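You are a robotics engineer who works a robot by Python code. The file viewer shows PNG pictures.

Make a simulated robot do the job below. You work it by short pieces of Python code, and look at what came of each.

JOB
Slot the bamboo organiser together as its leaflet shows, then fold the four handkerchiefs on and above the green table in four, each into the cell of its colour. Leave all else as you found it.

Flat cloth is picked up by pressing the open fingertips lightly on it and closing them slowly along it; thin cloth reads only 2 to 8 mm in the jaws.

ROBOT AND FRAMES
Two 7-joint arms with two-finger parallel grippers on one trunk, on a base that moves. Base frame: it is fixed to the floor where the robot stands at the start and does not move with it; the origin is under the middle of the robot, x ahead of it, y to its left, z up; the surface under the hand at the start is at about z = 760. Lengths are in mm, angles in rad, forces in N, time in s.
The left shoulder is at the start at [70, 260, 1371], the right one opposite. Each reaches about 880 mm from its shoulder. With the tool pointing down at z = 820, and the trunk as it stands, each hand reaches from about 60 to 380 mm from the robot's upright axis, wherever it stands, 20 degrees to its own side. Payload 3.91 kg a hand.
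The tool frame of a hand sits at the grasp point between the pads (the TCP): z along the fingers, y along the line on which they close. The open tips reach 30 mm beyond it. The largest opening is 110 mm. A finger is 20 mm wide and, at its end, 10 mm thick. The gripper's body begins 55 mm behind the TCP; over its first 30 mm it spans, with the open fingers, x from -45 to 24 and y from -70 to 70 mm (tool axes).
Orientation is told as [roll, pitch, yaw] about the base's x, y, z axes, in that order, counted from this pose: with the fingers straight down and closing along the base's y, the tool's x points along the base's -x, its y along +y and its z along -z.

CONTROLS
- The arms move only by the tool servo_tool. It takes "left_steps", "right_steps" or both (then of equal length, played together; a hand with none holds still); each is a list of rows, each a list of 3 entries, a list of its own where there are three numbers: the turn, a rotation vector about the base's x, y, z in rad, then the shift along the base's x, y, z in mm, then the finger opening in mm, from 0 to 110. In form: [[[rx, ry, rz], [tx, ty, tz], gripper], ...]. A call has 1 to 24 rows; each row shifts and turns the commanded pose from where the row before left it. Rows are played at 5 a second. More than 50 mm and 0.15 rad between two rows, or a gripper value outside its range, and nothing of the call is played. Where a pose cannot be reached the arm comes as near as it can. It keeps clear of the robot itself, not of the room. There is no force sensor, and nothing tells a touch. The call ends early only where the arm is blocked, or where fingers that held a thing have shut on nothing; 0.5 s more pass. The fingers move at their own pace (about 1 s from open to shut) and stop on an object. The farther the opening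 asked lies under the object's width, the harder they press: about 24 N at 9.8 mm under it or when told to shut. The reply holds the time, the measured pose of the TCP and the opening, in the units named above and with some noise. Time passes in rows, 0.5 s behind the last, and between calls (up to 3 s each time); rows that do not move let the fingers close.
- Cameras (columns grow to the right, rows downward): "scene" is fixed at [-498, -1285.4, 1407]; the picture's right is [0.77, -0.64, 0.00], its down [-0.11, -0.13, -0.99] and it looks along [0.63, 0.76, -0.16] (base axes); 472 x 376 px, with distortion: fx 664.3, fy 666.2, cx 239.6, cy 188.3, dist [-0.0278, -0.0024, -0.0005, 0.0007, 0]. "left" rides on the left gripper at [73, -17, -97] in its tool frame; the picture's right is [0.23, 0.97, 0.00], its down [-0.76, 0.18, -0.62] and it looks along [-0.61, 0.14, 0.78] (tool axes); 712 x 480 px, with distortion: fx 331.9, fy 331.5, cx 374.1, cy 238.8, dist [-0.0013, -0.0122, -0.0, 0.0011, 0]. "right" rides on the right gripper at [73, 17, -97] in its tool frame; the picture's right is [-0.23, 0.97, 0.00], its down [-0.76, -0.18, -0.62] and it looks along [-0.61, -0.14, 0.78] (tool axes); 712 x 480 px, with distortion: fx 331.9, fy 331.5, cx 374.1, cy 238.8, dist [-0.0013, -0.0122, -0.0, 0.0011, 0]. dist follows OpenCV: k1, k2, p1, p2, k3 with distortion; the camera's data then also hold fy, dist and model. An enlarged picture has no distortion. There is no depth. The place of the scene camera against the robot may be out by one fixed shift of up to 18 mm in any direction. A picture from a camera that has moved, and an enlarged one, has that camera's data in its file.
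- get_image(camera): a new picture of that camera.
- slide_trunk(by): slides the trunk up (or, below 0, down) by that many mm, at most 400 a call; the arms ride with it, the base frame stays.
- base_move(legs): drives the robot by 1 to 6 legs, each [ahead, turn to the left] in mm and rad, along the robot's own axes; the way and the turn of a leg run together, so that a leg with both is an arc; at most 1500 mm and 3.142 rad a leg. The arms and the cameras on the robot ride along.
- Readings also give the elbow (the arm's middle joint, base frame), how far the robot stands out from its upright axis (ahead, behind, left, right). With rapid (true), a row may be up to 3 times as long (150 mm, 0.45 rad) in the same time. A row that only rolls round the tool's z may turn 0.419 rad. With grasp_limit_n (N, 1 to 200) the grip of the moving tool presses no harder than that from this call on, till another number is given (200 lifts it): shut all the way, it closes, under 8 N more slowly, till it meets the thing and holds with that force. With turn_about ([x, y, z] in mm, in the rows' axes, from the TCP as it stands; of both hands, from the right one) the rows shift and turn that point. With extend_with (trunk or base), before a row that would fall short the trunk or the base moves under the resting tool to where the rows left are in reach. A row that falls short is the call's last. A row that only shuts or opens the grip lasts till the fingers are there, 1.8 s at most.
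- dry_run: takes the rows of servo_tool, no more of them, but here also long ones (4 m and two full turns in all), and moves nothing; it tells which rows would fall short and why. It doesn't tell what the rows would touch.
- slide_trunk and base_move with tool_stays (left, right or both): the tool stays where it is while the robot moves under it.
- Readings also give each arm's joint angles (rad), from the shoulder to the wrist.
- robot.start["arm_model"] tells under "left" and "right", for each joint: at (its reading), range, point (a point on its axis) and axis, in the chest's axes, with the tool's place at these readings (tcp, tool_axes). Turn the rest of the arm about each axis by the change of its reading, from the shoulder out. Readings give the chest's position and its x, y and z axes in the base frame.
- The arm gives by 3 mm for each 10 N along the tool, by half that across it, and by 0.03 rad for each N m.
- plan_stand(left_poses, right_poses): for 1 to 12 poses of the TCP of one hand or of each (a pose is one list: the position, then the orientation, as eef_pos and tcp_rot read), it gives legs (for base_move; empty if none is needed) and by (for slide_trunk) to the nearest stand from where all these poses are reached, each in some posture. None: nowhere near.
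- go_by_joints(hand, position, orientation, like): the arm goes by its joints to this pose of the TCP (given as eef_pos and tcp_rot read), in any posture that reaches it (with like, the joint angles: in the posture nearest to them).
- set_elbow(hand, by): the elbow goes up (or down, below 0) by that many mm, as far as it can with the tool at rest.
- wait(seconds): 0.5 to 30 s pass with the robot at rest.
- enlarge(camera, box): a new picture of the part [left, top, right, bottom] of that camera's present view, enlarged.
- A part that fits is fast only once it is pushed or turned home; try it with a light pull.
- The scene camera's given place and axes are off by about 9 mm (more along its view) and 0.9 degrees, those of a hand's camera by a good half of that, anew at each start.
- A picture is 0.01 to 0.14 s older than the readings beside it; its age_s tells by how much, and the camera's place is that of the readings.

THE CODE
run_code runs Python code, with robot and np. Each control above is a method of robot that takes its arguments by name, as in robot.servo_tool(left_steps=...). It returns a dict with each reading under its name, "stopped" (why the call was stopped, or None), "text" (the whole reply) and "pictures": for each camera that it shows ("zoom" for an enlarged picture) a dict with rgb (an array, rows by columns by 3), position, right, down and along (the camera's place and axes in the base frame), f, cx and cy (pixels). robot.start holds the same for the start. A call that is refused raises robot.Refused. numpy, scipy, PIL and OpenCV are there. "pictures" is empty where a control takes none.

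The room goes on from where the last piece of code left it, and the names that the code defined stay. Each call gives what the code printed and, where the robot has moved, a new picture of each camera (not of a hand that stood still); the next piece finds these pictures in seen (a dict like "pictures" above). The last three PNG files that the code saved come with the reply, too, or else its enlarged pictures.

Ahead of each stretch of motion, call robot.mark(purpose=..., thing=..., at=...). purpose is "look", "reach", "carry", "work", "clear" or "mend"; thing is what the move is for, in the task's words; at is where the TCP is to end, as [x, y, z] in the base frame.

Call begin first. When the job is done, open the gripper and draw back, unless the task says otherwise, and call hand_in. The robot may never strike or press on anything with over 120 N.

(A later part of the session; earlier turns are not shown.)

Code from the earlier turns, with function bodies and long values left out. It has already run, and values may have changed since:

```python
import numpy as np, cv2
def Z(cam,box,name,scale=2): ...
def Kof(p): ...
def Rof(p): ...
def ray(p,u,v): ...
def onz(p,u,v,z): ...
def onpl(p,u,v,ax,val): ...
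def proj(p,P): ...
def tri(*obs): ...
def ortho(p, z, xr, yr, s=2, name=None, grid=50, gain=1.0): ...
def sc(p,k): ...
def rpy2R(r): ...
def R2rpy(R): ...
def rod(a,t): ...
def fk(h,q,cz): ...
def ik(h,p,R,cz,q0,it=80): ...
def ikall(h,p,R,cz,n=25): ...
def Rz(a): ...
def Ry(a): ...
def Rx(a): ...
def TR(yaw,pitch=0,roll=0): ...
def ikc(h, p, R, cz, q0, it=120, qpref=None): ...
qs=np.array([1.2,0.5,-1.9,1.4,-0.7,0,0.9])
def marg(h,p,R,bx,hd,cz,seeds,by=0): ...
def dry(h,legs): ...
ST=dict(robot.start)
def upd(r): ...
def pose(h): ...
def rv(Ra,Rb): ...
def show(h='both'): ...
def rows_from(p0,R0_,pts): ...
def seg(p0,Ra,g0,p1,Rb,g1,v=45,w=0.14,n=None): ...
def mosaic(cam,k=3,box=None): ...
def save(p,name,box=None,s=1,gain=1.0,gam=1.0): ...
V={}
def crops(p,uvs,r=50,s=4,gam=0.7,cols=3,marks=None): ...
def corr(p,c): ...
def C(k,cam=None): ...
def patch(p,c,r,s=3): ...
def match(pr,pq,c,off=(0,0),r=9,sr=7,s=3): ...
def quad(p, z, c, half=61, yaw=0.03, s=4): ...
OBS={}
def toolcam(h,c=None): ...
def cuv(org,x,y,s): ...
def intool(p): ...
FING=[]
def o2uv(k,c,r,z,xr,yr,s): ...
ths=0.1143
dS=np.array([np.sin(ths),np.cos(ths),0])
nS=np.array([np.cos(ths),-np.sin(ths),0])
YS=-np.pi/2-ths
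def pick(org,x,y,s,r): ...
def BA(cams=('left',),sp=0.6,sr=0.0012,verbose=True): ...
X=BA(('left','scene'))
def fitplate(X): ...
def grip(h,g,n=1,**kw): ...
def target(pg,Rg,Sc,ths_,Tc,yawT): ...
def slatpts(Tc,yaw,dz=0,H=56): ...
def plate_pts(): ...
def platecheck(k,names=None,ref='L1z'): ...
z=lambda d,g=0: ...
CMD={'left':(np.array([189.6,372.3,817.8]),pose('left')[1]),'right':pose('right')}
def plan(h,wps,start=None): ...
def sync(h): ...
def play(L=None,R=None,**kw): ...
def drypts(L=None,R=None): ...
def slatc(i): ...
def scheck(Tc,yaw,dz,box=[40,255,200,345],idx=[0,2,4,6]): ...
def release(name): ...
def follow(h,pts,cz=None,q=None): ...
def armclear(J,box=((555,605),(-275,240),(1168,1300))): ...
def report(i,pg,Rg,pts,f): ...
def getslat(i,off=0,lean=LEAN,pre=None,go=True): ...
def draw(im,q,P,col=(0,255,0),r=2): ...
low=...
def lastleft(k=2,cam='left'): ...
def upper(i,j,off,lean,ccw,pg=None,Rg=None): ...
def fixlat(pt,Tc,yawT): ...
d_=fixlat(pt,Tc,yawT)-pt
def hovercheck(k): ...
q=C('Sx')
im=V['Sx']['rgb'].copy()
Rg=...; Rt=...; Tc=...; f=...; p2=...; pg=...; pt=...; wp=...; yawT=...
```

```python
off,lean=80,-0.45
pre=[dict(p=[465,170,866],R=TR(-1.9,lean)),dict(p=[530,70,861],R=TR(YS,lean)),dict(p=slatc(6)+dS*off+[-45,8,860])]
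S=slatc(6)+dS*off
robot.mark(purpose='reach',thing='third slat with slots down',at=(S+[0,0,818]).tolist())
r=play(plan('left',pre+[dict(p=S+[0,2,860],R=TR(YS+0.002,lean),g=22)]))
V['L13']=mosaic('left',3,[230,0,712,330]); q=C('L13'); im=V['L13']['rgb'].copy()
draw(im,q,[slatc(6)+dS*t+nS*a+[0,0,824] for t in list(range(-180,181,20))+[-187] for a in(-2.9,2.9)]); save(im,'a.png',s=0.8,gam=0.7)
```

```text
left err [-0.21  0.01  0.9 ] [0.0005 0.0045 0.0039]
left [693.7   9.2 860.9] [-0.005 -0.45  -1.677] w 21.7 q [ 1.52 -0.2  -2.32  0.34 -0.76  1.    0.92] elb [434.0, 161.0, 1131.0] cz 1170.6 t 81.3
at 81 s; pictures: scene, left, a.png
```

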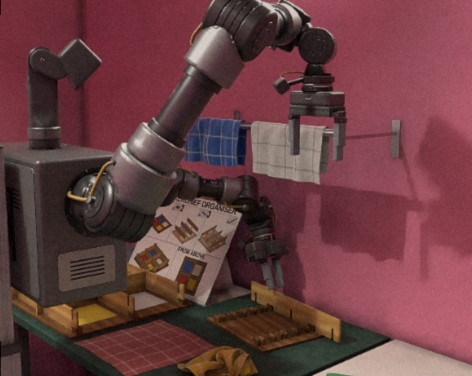

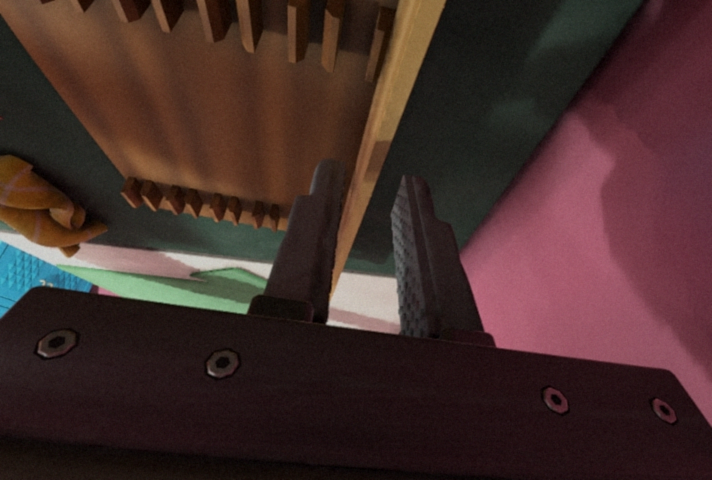

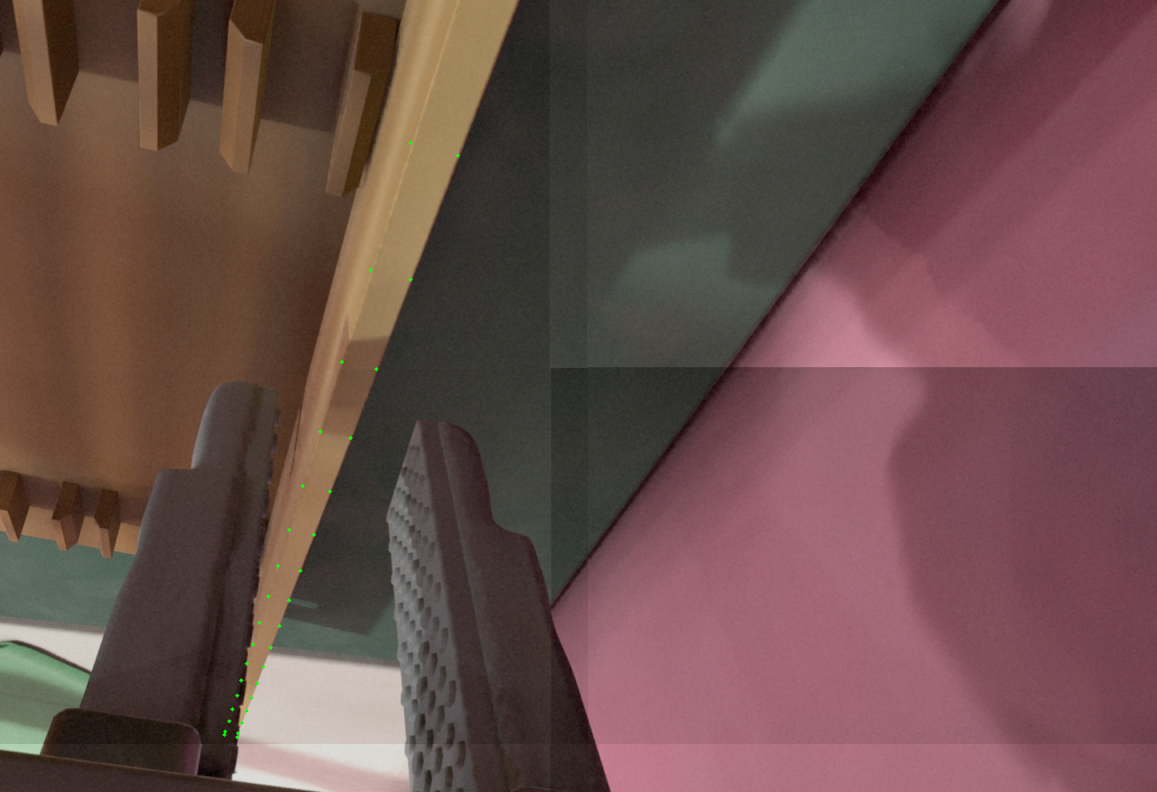

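```python
r=play(plan('left',[dict(p=S+[0,0,840],R=TR(YS,lean),v=30),dict(p=S+[0,0,821],v=25),dict(g=0,n=1)]))
pg,Rg=pose('left'); sync('left')
pg,Rg,pt,Rt,Tc,yawT,wp=upper(6,-1,off,lean,False,pg,Rg)
pt=fixlat(pt,Tc,yawT); a=yawT+ths
wp=[dict(p=pg+[0,0,22],v=22),dict(p=[560,pg[1]+10,pg[2]+36],v=45),dict(p=[430,90,pg[2]+68],R=Rz(a*0.3)@Rg),dict(p=pt+[-14,-14,68],R=Rt),dict(p=pt+[0,0,64],v=30)]
pts=plan('left',wp); drypts(pts+plan('left',[dict(p=pt)],start=pts[-1])); print(pt,R2rpy(Rt))
if ST['left_width']>4:
    robot.mark(purpose='carry',thing='third slat with slots down',at=pt.tolist())
    r=play(pts); o14=hovercheck('L14')
    V['Sx']=mosaic('scene',6,[40,240,215,345]); q=C('Sx'); im=V['Sx']['rgb'].copy(); draw(im,q,slatpts(Tc,yawT,64),r=1); save(im,'b.png',gam=0.7,s=1.2)
```

```text
left err [0.09 0.11 0.  ] [0.0005 0.0045 0.0059]
left [694.    7.3 821. ] [-0.005 -0.45  -1.677] w 5.8 q [ 1.45 -0.21 -2.45  0.33 -0.52  1.03  1.12] elb [430.0, 163.0, 1103.0] cz 1171.9 t 82.7
DRY: every row is in reach
[440.16 216.7  822.6 ] [-0.   -0.45 -3.1 ]
left err [-0.66 -0.    0.6 ] [-0.0062 -0.0032 -0.0054]
left [439.5 216.7 887.2] [ 0.002 -0.447 -3.107] w 5.8 q [ 1.85  0.41 -2.21  1.78 -1.12  0.58 -0.25] elb [418.0, 389.0, 1252.0] cz 1171.3 t 87.0
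at 87 s; pictures: scene, left, a.png, b.png
```

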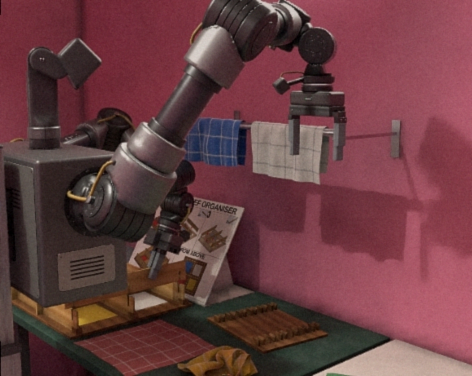

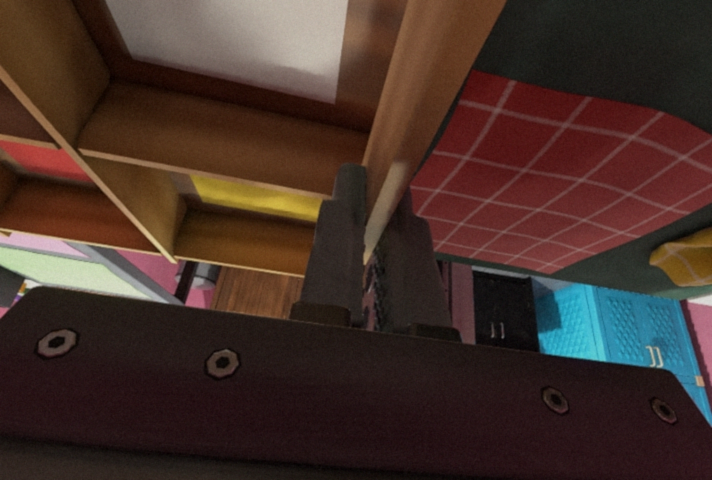

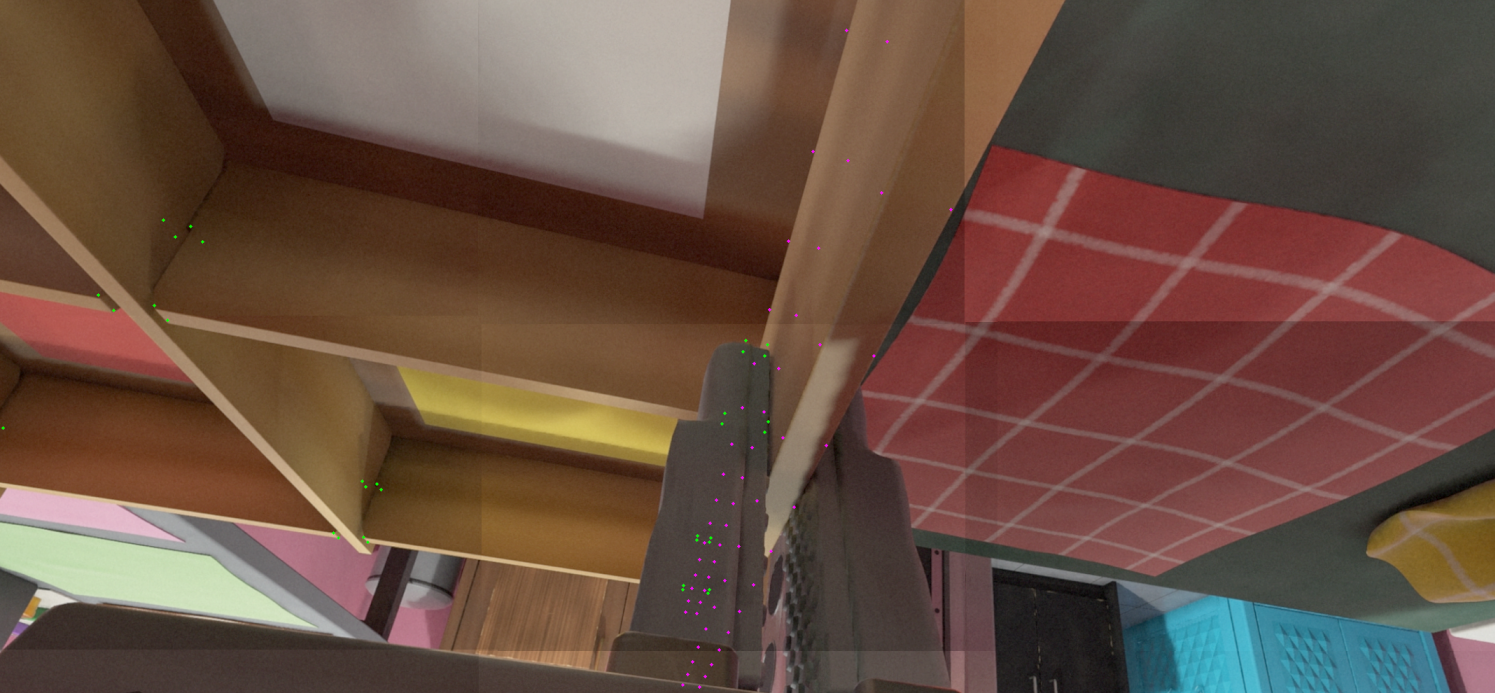

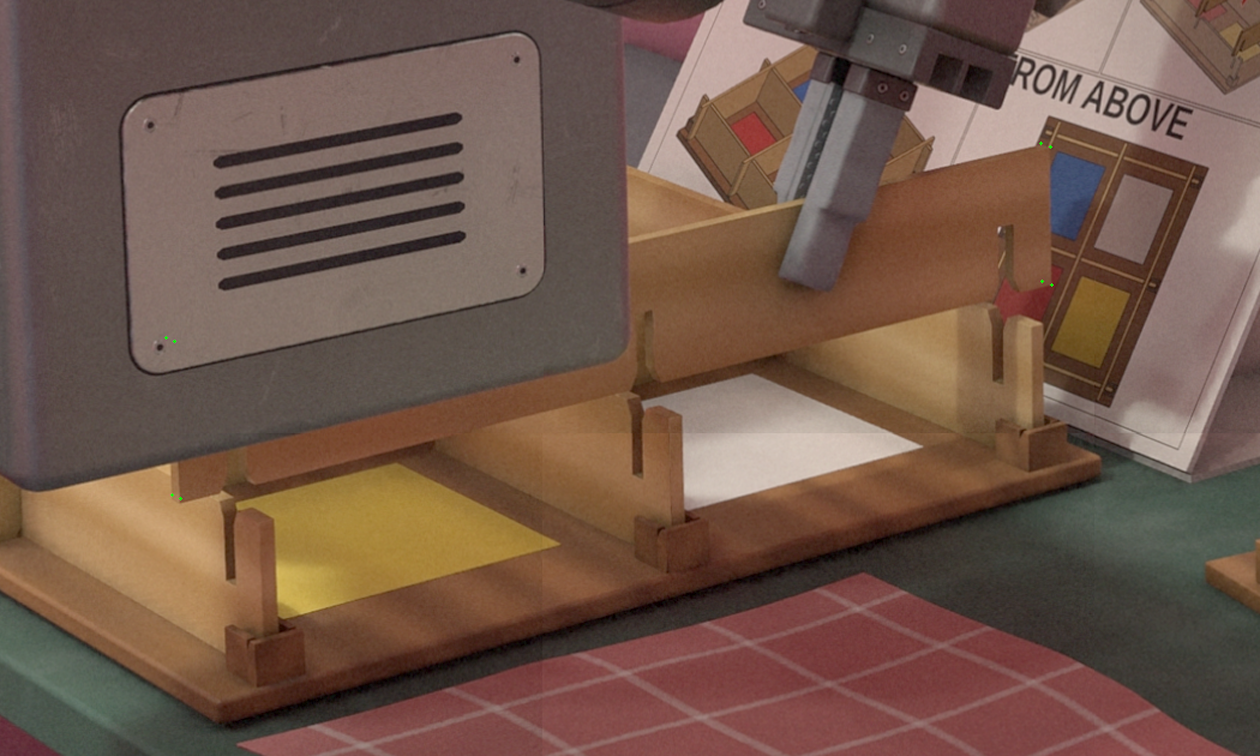

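```python
r=play(plan('left',[dict(p=pt+[0.4,0,36],R=Rz(-0.002)@Rt,v=10),dict(p=pt+[0.4,0,16],v=5)]))
if abs(pose('left')[0][2]-pt[2]-16)<2:
    r=play(plan('left',[dict(p=pt+[0.4,0,-4],v=5)]))
V['Sx']=mosaic('scene',6,[40,255,215,345]); q=C('Sx'); im=V['Sx']['rgb'].copy(); draw(im,q,slatpts(Tc,yawT,0),r=1); save(im,'b.png',gam=0.7,s=1.3)
```

```text
left err [0.04 0.2  0.4 ] [-0.0062 -0.0032 -0.0034]
left [440.6 216.9 839. ] [ 0.002 -0.447 -3.107] w 5.8 q [ 1.72  0.41 -2.18  1.71 -1.13  0.5  -0.29] elb [426.0, 386.0, 1209.0] cz 1172.5 t 88.8
left err [-0.56  0.3   5.4 ] [-0.0027 -0.0001 -0.0031]
left [440. 217. 824.] [-0.002 -0.45  -3.105] w 5.8 q [ 1.69  0.39 -2.19  1.67 -1.12  0.49 -0.31] elb [429.0, 382.0, 1197.0] cz 1172.7 t 90.0
at 90 s; pictures: scene, left, b.png
```

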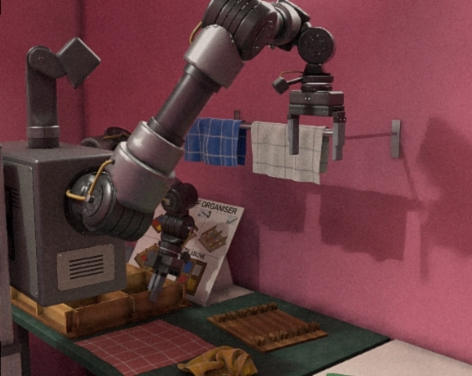

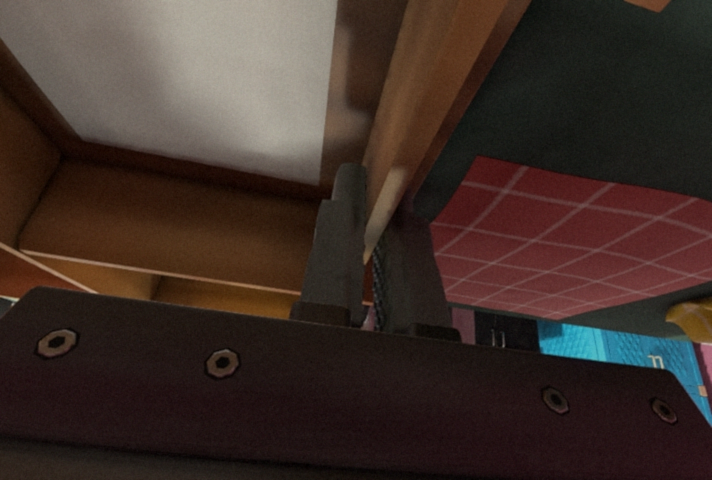

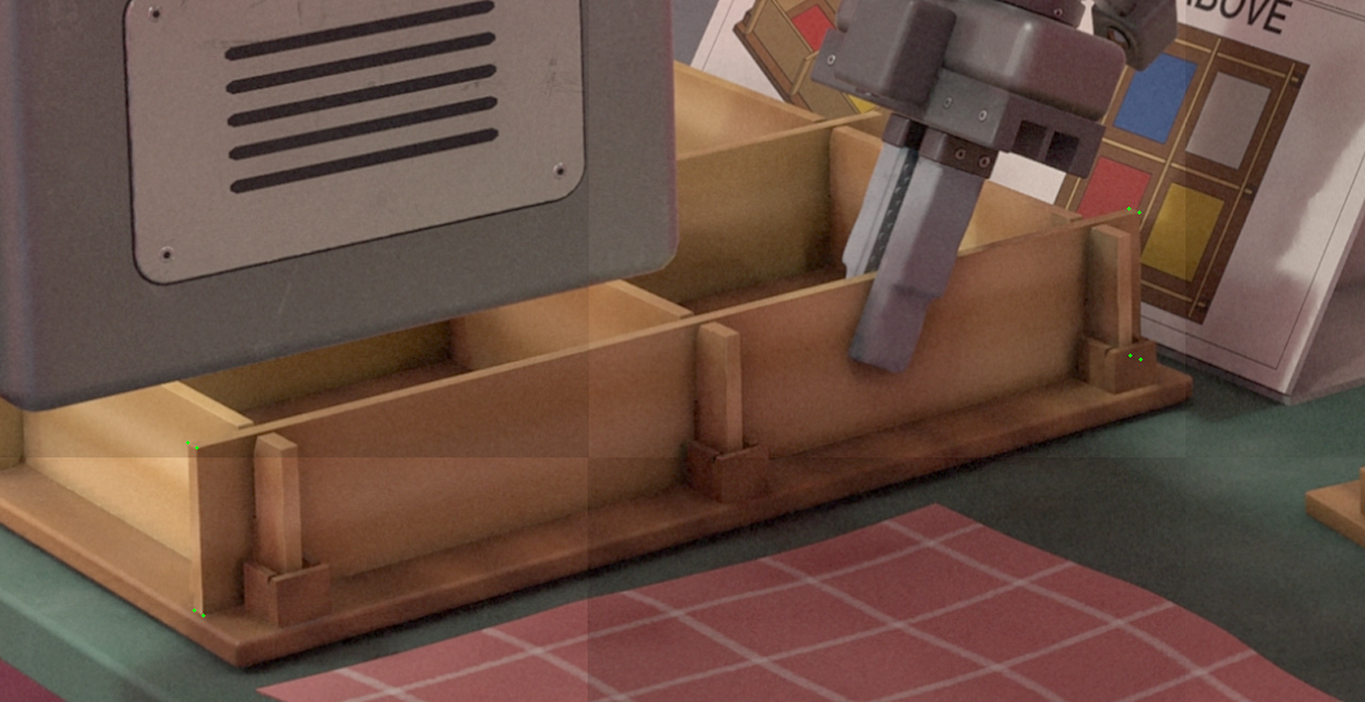

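```python
release('third slat with slots down')
im=ortho(C('L2'),761,(130,480),(-320,200),2.4,'a.png',grid=20,gain=1.5)
qR=np.array(ST['right_joint angles'])
sl=[qs,np.array([0,0.4,-0.6,2.0,0.3,-1.3,0])]
sr_=[np.array([1.2,0.5,-1.9,1.4,-0.7,0,0.9]),np.array([1.2,0.5,-1.9,1.4,-1.2,0,0.0]),np.array([0,0.4,-0.6,2.0,0.3,-1.3,0])]
for cz in (1250,1300,1350,1400):
    L=[('near',(185,148,790),TR(-np.pi/2)),('top',(300,148,915),TR(-np.pi/2)),('far',(410,148,795),TR(-np.pi/2)),('far30',(410,148,795),Ry(0.4)@TR(-np.pi/2))]
    Rr=[('near',(185,-76,790),TR(np.pi/2)),('top',(300,-76,915),TR(np.pi/2)),('far',(410,-76,795),TR(np.pi/2)),('far30',(410,-76,795),Ry(0.4)@TR(np.pi/2))]
    for h,PS in (('left',L),('right',Rr)):
        print(cz,h,end=' ')
        for nm,p,R in PS:
            s=ikall(h,p,R,cz,10); ms=sorted([ikc(h,p,R,cz,a[1],50)[::-1] for a in s],key=lambda t:-t[0])
            print(nm,('%.2f'%ms[0][0],ms[0][1].round(1).tolist()) if ms else None,end=' ')
        print()
```

```text
left err [-0.36  0.8   1.1 ] [-0.0027 -0.0011 -0.0031]
left [440.2 217.5 883.1] [-0.002 -0.449 -3.105] w 21.7 q [ 1.8   0.43 -2.14  1.76 -1.19  0.56 -0.27] elb [419.0, 394.0, 1237.0] cz 1172.4 t 91.6
1250 left near ('0.09', [0.3, 0.6, -1.7, 2.4, 0.8, -1.9, -0.7]) top None far ('0.41', [1.4, 0.3, -2.1, 1.9, -1.1, -0.3, 1.5]) far30 ('0.40', [1.4, 0.2, -2.1, 1.6, -1.1, 0.3, 1.3]) 
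1250 right near ('0.16', [1.2, -0.2, -2.3, 2.3, -1.3, -0.7, 2.5]) top ('0.16', [1.7, -0.0, -2.1, 2.4, -1.0, -0.2, 2.3]) far ('-0.00', [0.2, -0.0, -0.6, 1.8, 0.1, -2.0, -1.1]) far30 ('0.41', [1.4, 0.1, -2.1, 1.5, -1.1, 0.3, 1.4]) 
1300 left near ('0.24', [-0.3, 0.4, -0.8, 2.2, 0.1, -1.8, -0.8]) top None far ('0.43', [1.3, 0.3, -2.1, 1.7, -1.0, -0.4, 1.4]) far30 ('0.40', [1.3, 0.2, -2.1, 1.4, -1.1, 0.2, 1.2]) 
1300 right near ('0.21', [1.1, -0.1, -2.3, 2.1, -1.3, -0.7, 2.3]) top None far ('0.41', [1.3, 0.1, -2.1, 1.6, -1.1, -0.3, 1.5]) far30 ('0.39', [1.3, 0.0, -2.1, 1.3, -1.1, 0.3, 1.3]) 
1350 left near ('0.40', [-0.4, 0.3, -0.6, 2.1, -0.2, -1.6, -0.7]) top None far ('0.46', [1.1, 0.3, -2.0, 1.6, -1.0, -0.4, 1.2]) far30 ('0.40', [1.2, 0.2, -2.1, 1.2, -1.1, 0.2, 1.1]) 
1350 right near ('0.34', [-0.2, 0.2, -0.8, 2.0, -0.3, -1.7, -0.4]) top None far ('0.43', [1.1, 0.1, -2.0, 1.5, -1.0, -0.4, 1.3]) far30 ('0.38', [1.2, -0.0, -2.1, 1.1, -1.1, 0.2, 1.2]) 
1400 left near ('0.57', [-0.3, 0.2, -0.9, 1.9, 0.8, -1.4, -1.5]) top ('0.36', [1.3, 0.3, -2.2, 2.1, -1.1, -0.6, 1.8]) far ('0.50', [1.0, 0.3, -1.9, 1.4, -1.0, -0.5, 1.0]) far30 ('0.40', [1.1, 0.1, -2.1, 1.0, -1.1, 0.2, 0.9]) 
1400 right near ('0.50', [-0.2, 0.3, -1.1, 1.8, 0.6, -1.5, -1.0]) top ('0.35', [1.3, 0.0, -2.2, 2.0, -1.1, -0.5, 1.9]) far ('0.46', [1.0, 0.1, -1.9, 1.3, -1.0, -0.4, 1.1]) far30 ('0.32', [1.0, -0.1, -2.1, 0.8, -1.1, 0.3, 1.0])
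at 92 s; pictures: scene, left, a.png
```

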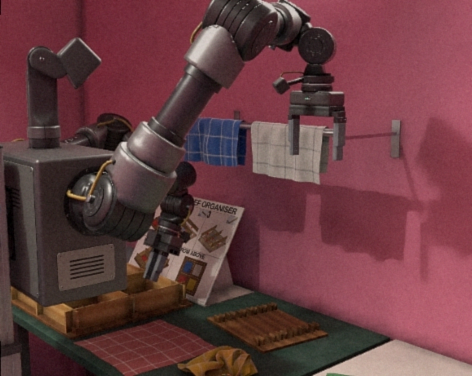

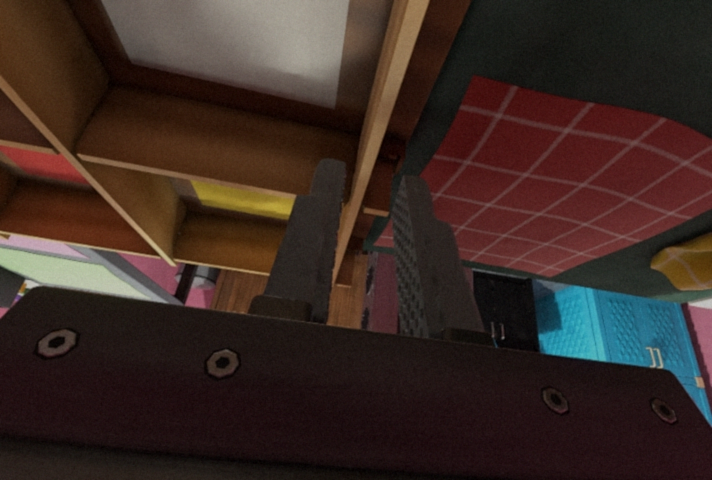

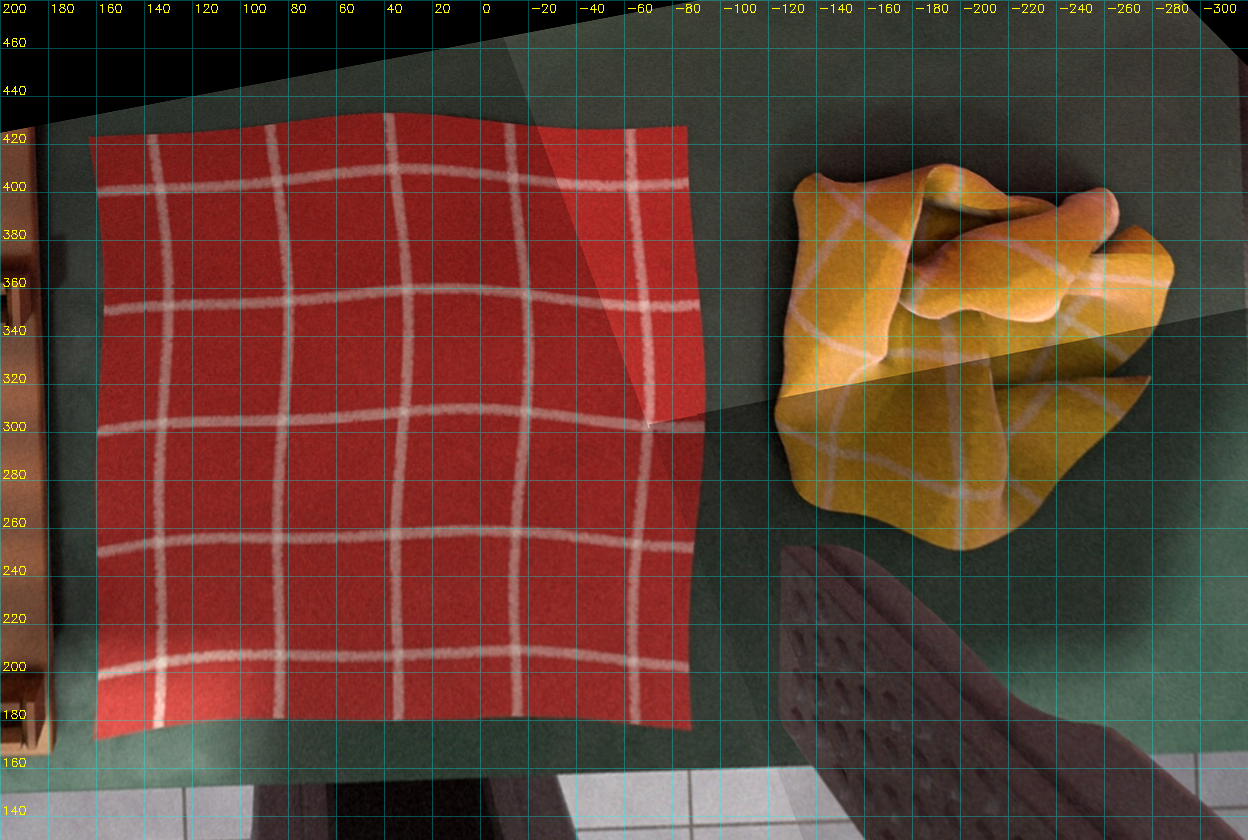

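```python
sync('left'); sync('right')
YL,YR=-np.pi/2,np.pi/2
L=plan('left',[dict(p=[385,170,885],R=TR(YL,-0.15),g=30,n=13)])
Rr=plan('right',[dict(p=[400,-170,935],R=TR(YR,-0.15),g=60,n=13)])
drypts(L,Rr)
for h,x in (('left',L),('right',Rr)):
    f=follow(h,x); print(h,f[-1][0],f[-1][1],f[-1][2][3])
```

```text
DRY: every row is in reach
left [ 1.74  0.55 -1.93  2.33 -1.13 -0.1   1.73] True [ 405.2   431.86 1219.29]
right [ 2.09  0.45 -2.24  2.31 -0.81  0.06  1.73] True [ 383.61 -404.41 1330.21]
at 92 s; pictures: scene
```

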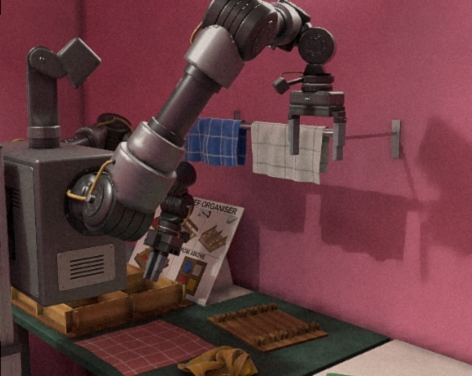

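```python
robot.mark(purpose='reach',thing='red handkerchief',at=[185,148,790])
play(L,Rr)
V['R2']=mosaic('right',3,[0,0,712,330]); save(V['R2'],'a.png',s=0.7,gam=0.8)
r=upd(robot.slide_trunk(by=225,tool_stays='both')); show(); sync('left'); sync('right')
```

```text
left err [ 0.7 -1.  -1.1] [-0.007  -0.003  -0.0027]
left [385.7 169.  883.9] [ 0.003 -0.157 -1.574] w 30.7 q [ 1.74  0.55 -1.93  2.33 -1.12 -0.1   1.72] elb [405.0, 432.0, 1219.0] cz 1171.1 t 94.9
right err [-1.1 -0.4 -0.2] [ 0.004  -0.003   0.0017]
right [ 398.9 -170.4  934.8] [-0.003 -0.154  1.573] w 60.1 q [ 2.06  0.48 -2.19  2.32 -0.86  0.05  1.73] elb [385.0, -413.0, 1319.0] cz 1171.1 t 94.9
left [385.5 168.6 883.2] [ 0.    -0.152 -1.572] w 30.7 q [ 1.25  0.48 -2.1   1.86 -0.82 -0.41  1.24] elb [395.0, 412.0, 1270.0] cz 1395.0 t 98.8
right [ 399.8 -170.4  934.2] [-0.002 -0.154  1.573] w 60.1 q [ 1.51  0.4  -2.35  1.97 -0.67 -0.31  1.41] elb [426.0, -387.0, 1353.0] cz 1395.0 t 98.8
at 99 s; pictures: scene, right, left, a.png
```

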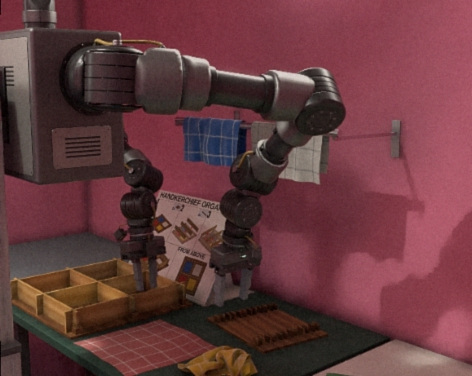

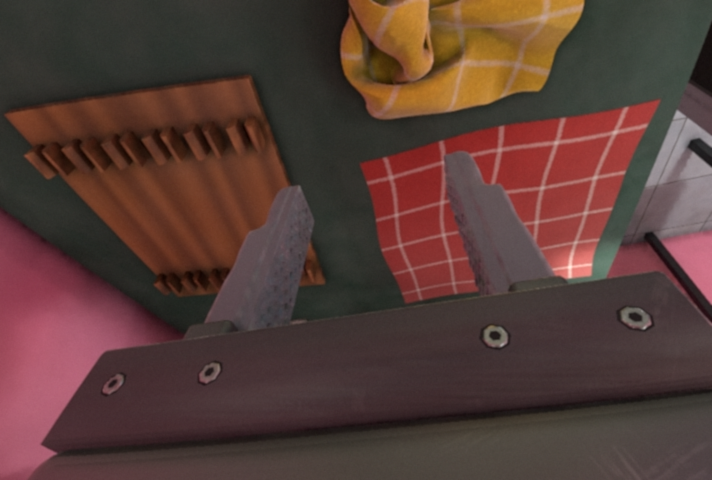

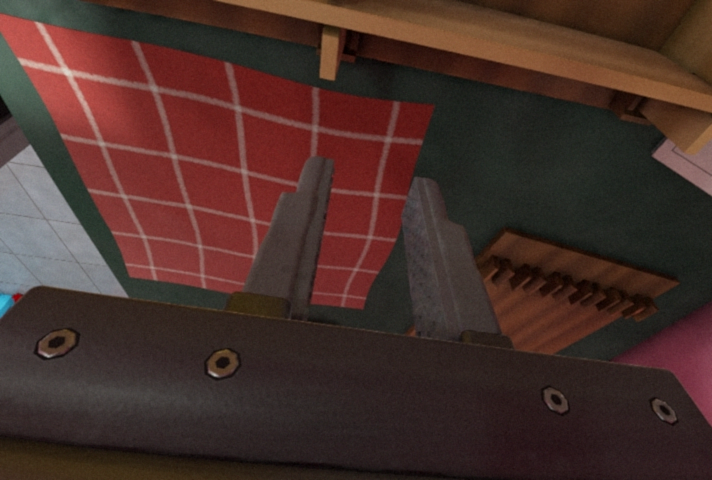

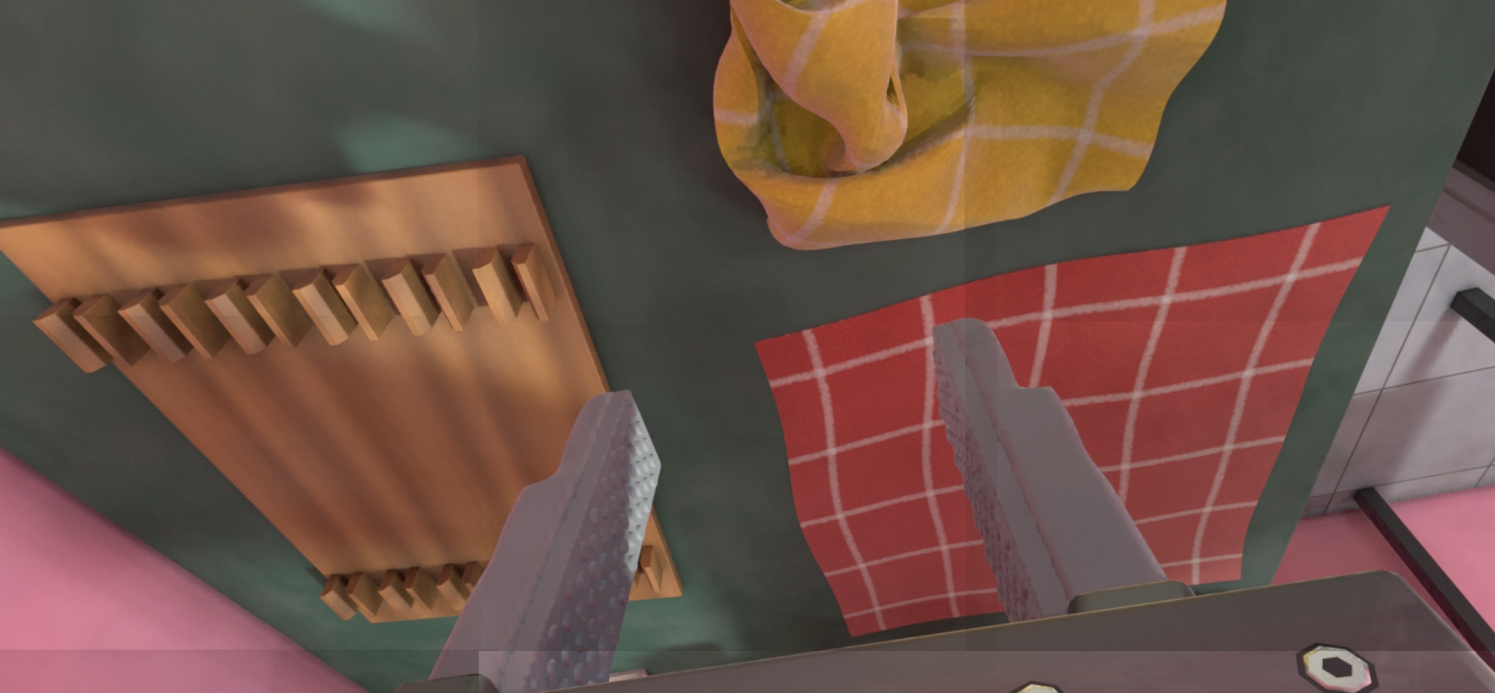

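```python
cnt=0
for n in [k for k in X if k[0]=='g']:
    m=match(C('L2'),C('R2'),X[n],r=11,sr=16)
    if m and m[1]>0.9: OBS[n]['R2']=m[0]; cnt+=1; print(n,(onz(C('R2'),*m[0],760.3)-X[n])[:2],end='; ')
pf=intool(V['R2']); ft=proj(pf,np.array([(x,sy*30,29) for sy in(-1,1) for x in(9.6,-9.6)]))
q=C('R1'); ns=['s2m','s3m','s4m','s5m','s4p','s5p','s2ca','s2cb']; uv=proj(q,np.array([X[n] for n in ns]))
a=crops(V['R2'],ft,40,4,cols=4,marks=ft,gam=0.7); b=crops(q,uv,40,4,cols=4,marks=uv,gam=0.7)
save(np.vstack([a,b]),'a.png')
```

```text
g00 [ 0.62 -1.52]; g01 [ 0.4  -1.46]; g02 [ 0.26 -1.48]; g03 [ 0.04 -1.43]; g04 [-0.18 -1.34]; g10 [ 0.45 -1.31]; g12 [ 0.   -1.37]; g32 [-0.82 -0.63]; g33 [-1.12 -0.31]; g34 [-1.11 -0.86]; g40 [ 0.35 -0.32]; g42 [-1.18 -0.33]; g43 [-1.32 -0.46]; g44 [-1.54 -0.56];
at 99 s; pictures: a.png
```

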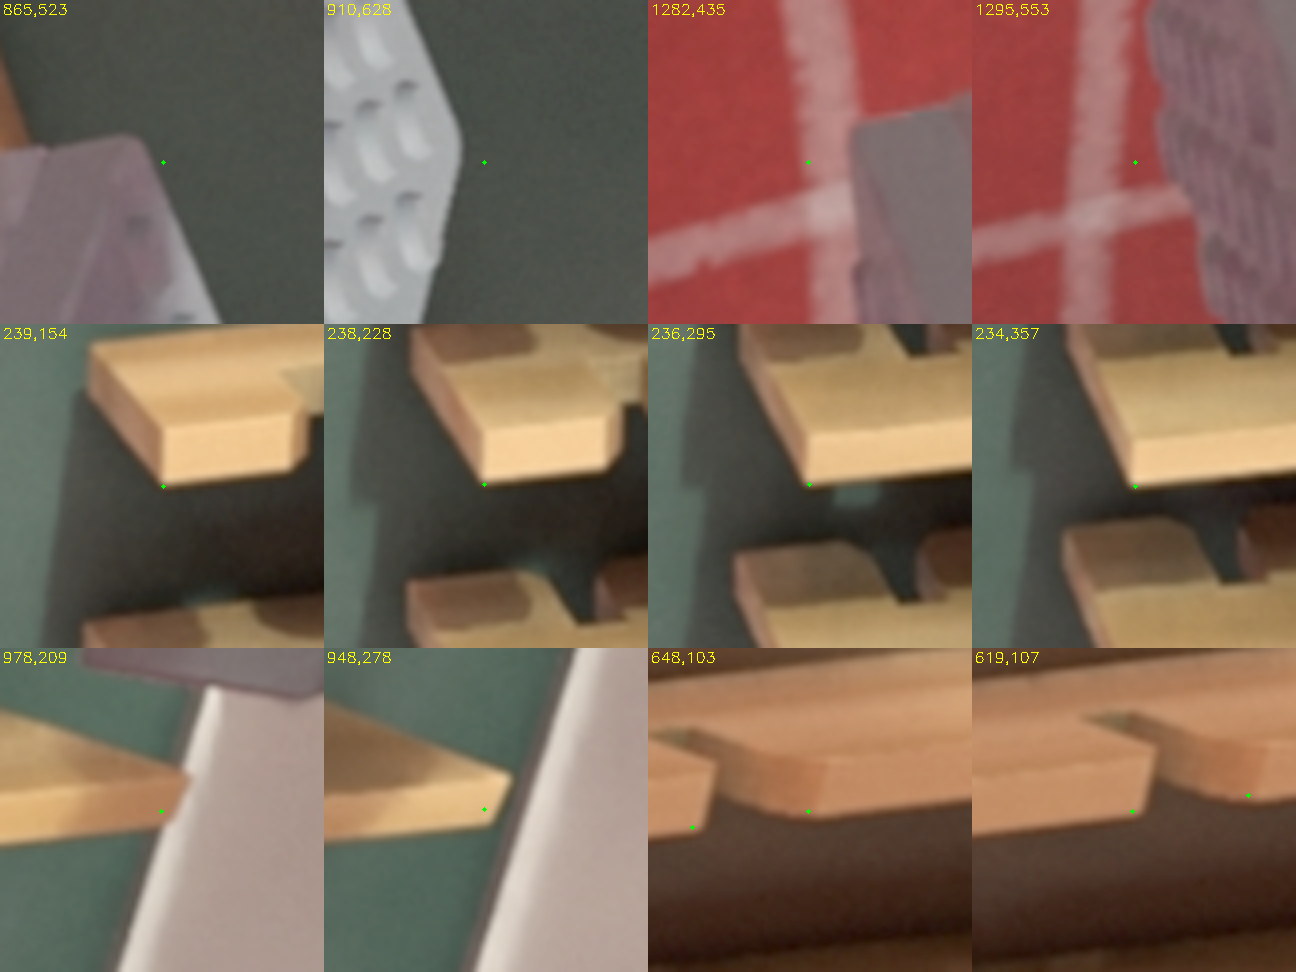

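```python
orgs=[(239,154),(238,228),(236,295),(234,357),(978,209),(948,278),(648,103),(619,107)]
xy=[(163,486),(483,484),(806,486),(1135,486),(170,823),(492,822),(815,818),(1143,814)]
for n,o,p in zip(ns,orgs,xy): OBS[n]['R1']=pick(o,*p,4,40)
for P,o,p in [((10,-30,30),(865,523),(140,133)),((-10,-30,30),(910,628),(463,140)),((10,30,30),(1282,435),(849,126))]:
    FING.append((pf,np.array(P,float),pick(o,*p,4,40)))
X=BA(('left','scene','right'))
V['R3']=mosaic('right',3,[0,0,712,330]); V['L15']=mosaic('left',3,[0,0,712,330])
a=ortho(C('R3'),760.5,(140,460),(-200,200),2,grid=20,gain=1.2); b=ortho(C('L15'),760.5,(140,460),(-200,200),2,grid=20,gain=1.6)
save(np.hstack([a,b]),'a.png')
```

```text
left cal [-6.93  3.22  5.79  1.38 -1.15 10.77] sd [0.88 1.48 1.47 0.29 0.28 0.47]
scene cal [ -0.63   0.17  -6.31 -11.36   6.04   7.09] sd [1.75 2.15 1.48 3.73 3.06 2.55]
right cal [ 0.16  2.77 -4.39 -0.41  0.57  2.74] sd [2.04 2.07 1.81 0.56 0.54 0.88]
L0 [ 0.52  0.19 -0.23  0.26 -0.05 -0.04]
L1 [-0.13 -0.12 -0.11  0.27 -0.3  -0.36]
L2 [-0.32  0.18  0.33  0.05 -0.13 -0.29]
L3 [-0.03  0.57 -0.26 -0.08 -0.2  -0.2 ]
L4 [ 0.28 -0.31  0.33  0.24 -0.02  0.28]
R1 [ 0.59 -0.04  0.14  0.19 -0.29 -0.08]
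R2 [-0.41  0.1  -0.17 -0.14  0.04 -0.13]
L1z 14 med 0.30000000000000004 []
L0 31 med 0.3 []
S0 18 med 0.5 []
L2 27 med 0.1 []
L1 5 med 0.3 []
R2 14 med 0.1 []
L3 13 med 0.1 []
L4 7 med 0.2 []
L3z 13 med 0.2 []
R1 8 med 0.5 []
sd first pt [0.82 0.71 0.97]
at 99 s; pictures: a.png
```

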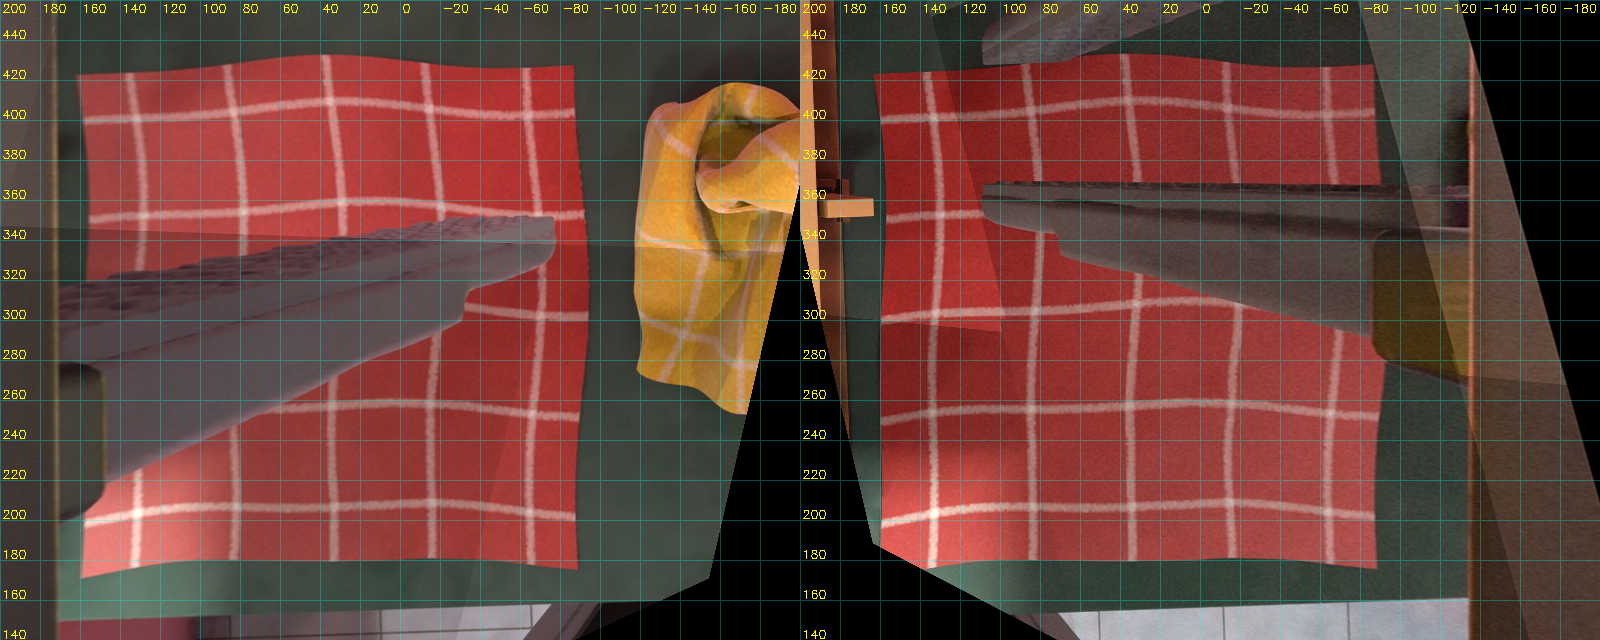

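```python
G0=36
pL=np.array([175+4+G0/2,143,788.5]); pR=np.array([178+4+G0/2,-70,788.5])
L=plan('left',[dict(p=pL+[15,0,40],R=TR(YL),g=G0,n=7),dict(p=pL+[0,0,12],n=1),dict(p=pL,n=3)])
Rr=plan('right',[dict(p=[290,-95,885],R=TR(YR,-0.05),g=45,n=4),dict(p=pR+[15,0,40],R=TR(YR),g=G0,n=3),dict(p=pR+[0,0,12],n=1),dict(p=pR,n=3)])
drypts(L,Rr)
play(L,Rr)
V['Sx']=mosaic('scene',5,[50,290,215,376]); save(V['Sx'],'a.png',gam=0.7,s=1.3)
```

```text
DRY: every row is in reach
left err [-0.2  0.3  2.8] [ 0.002  -0.003  -0.0022]
left [196.8 143.3 791.3] [ 0.003  0.002 -1.573] w 33.7 q [ 0.86  0.26 -2.21  1.88 -0.94 -0.9   1.55] elb [339.0, 334.0, 1140.0] cz 1396.8 t 101.6
right err [0.  0.5 2.7] [-0.003  -0.002   0.0002]
right [200.  -69.5 791.2] [-0.002  0.003  1.571] w 36.2 q [ 0.85  0.05 -2.17  1.75 -1.07 -0.82  1.71] elb [344.0, -254.0, 1134.0] cz 1396.8 t 101.6
at 102 s; pictures: scene, right, left, a.png
```

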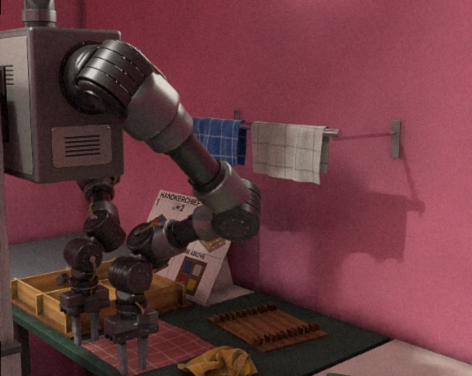

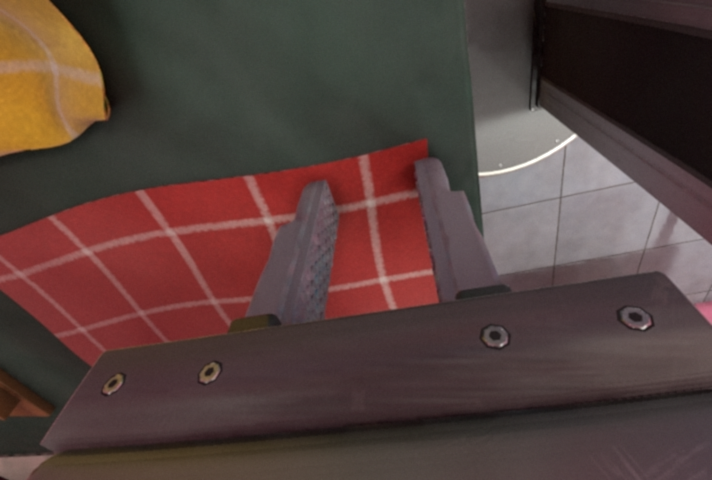

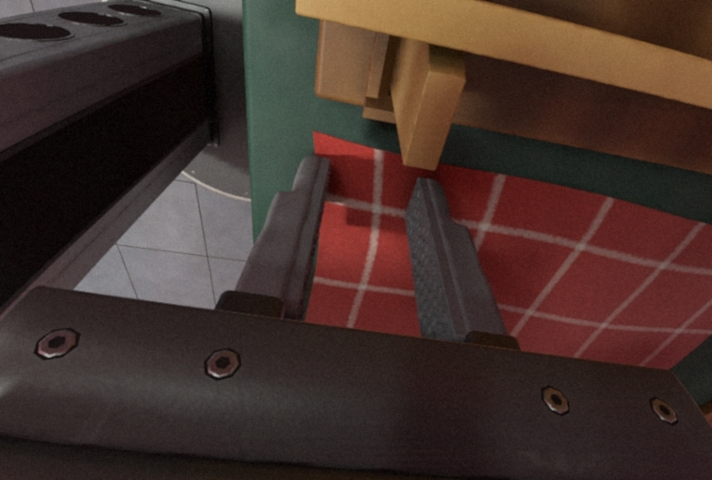

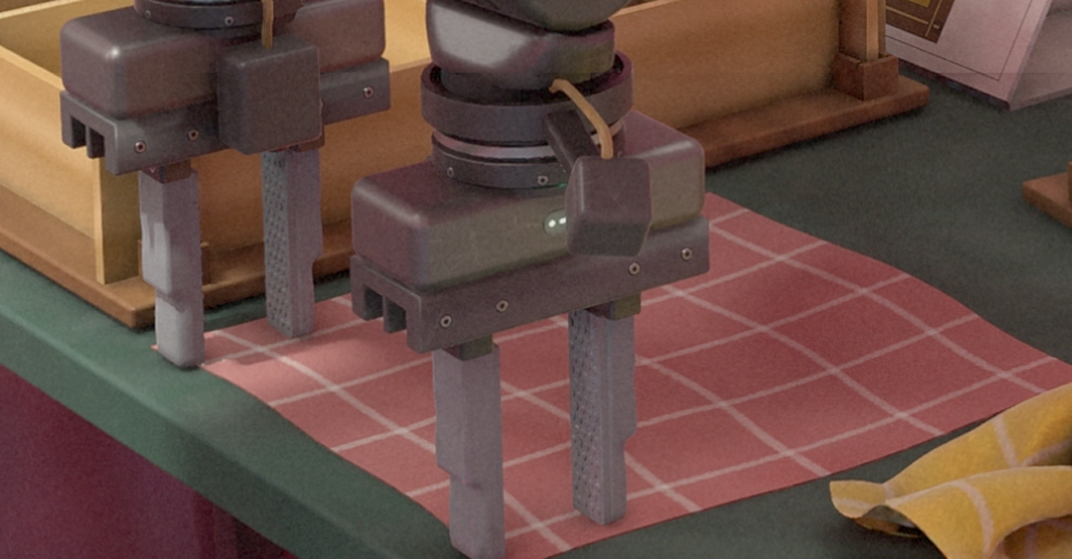

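```python
def closing(h,g0,dz=0,step=4,end=8,shift=(0,0,0)):
    p,R=CMD[h]; gs=list(np.arange(g0-step,end-0.1,-step))+[0]; sh=np.array(shift,float)
    return [(p+[0,0,dz]+sh*(g0-g)/g0,R,float(g)) for g in gs]
play(closing('left',34,1.2,end=6),closing('right',34,1.2,end=6))
V['Sx']=mosaic('scene',5,[50,290,215,376]); save(V['Sx'],'a.png',gam=0.7,s=1.3)
a=mosaic('left',4,[280,100,458,220]); b=mosaic('right',4,[280,100,458,220]); save(np.hstack([a['rgb'],b['rgb']]),'b.png',gam=0.7)
```

```text
left err [-0.1 -0.8  1.7] [-0.002  -0.      0.0018]
left [196.9 142.2 791.4] [ 0.    -0.002 -1.569] w 8.2 q [ 0.86  0.26 -2.2   1.88 -0.95 -0.89  1.55] elb [339.0, 334.0, 1139.0] cz 1396.6 t 105.7
right err [-0.2  0.6  1.7] [ 0.002   0.002  -0.0048]
right [199.8 -69.4 791.4] [ 0.002 -0.002  1.566] w 8.8 q [ 0.85  0.06 -2.17  1.75 -1.06 -0.82  1.71] elb [344.0, -256.0, 1133.0] cz 1396.6 t 105.7
at 106 s; pictures: scene, right, left, a.png, b.png
```

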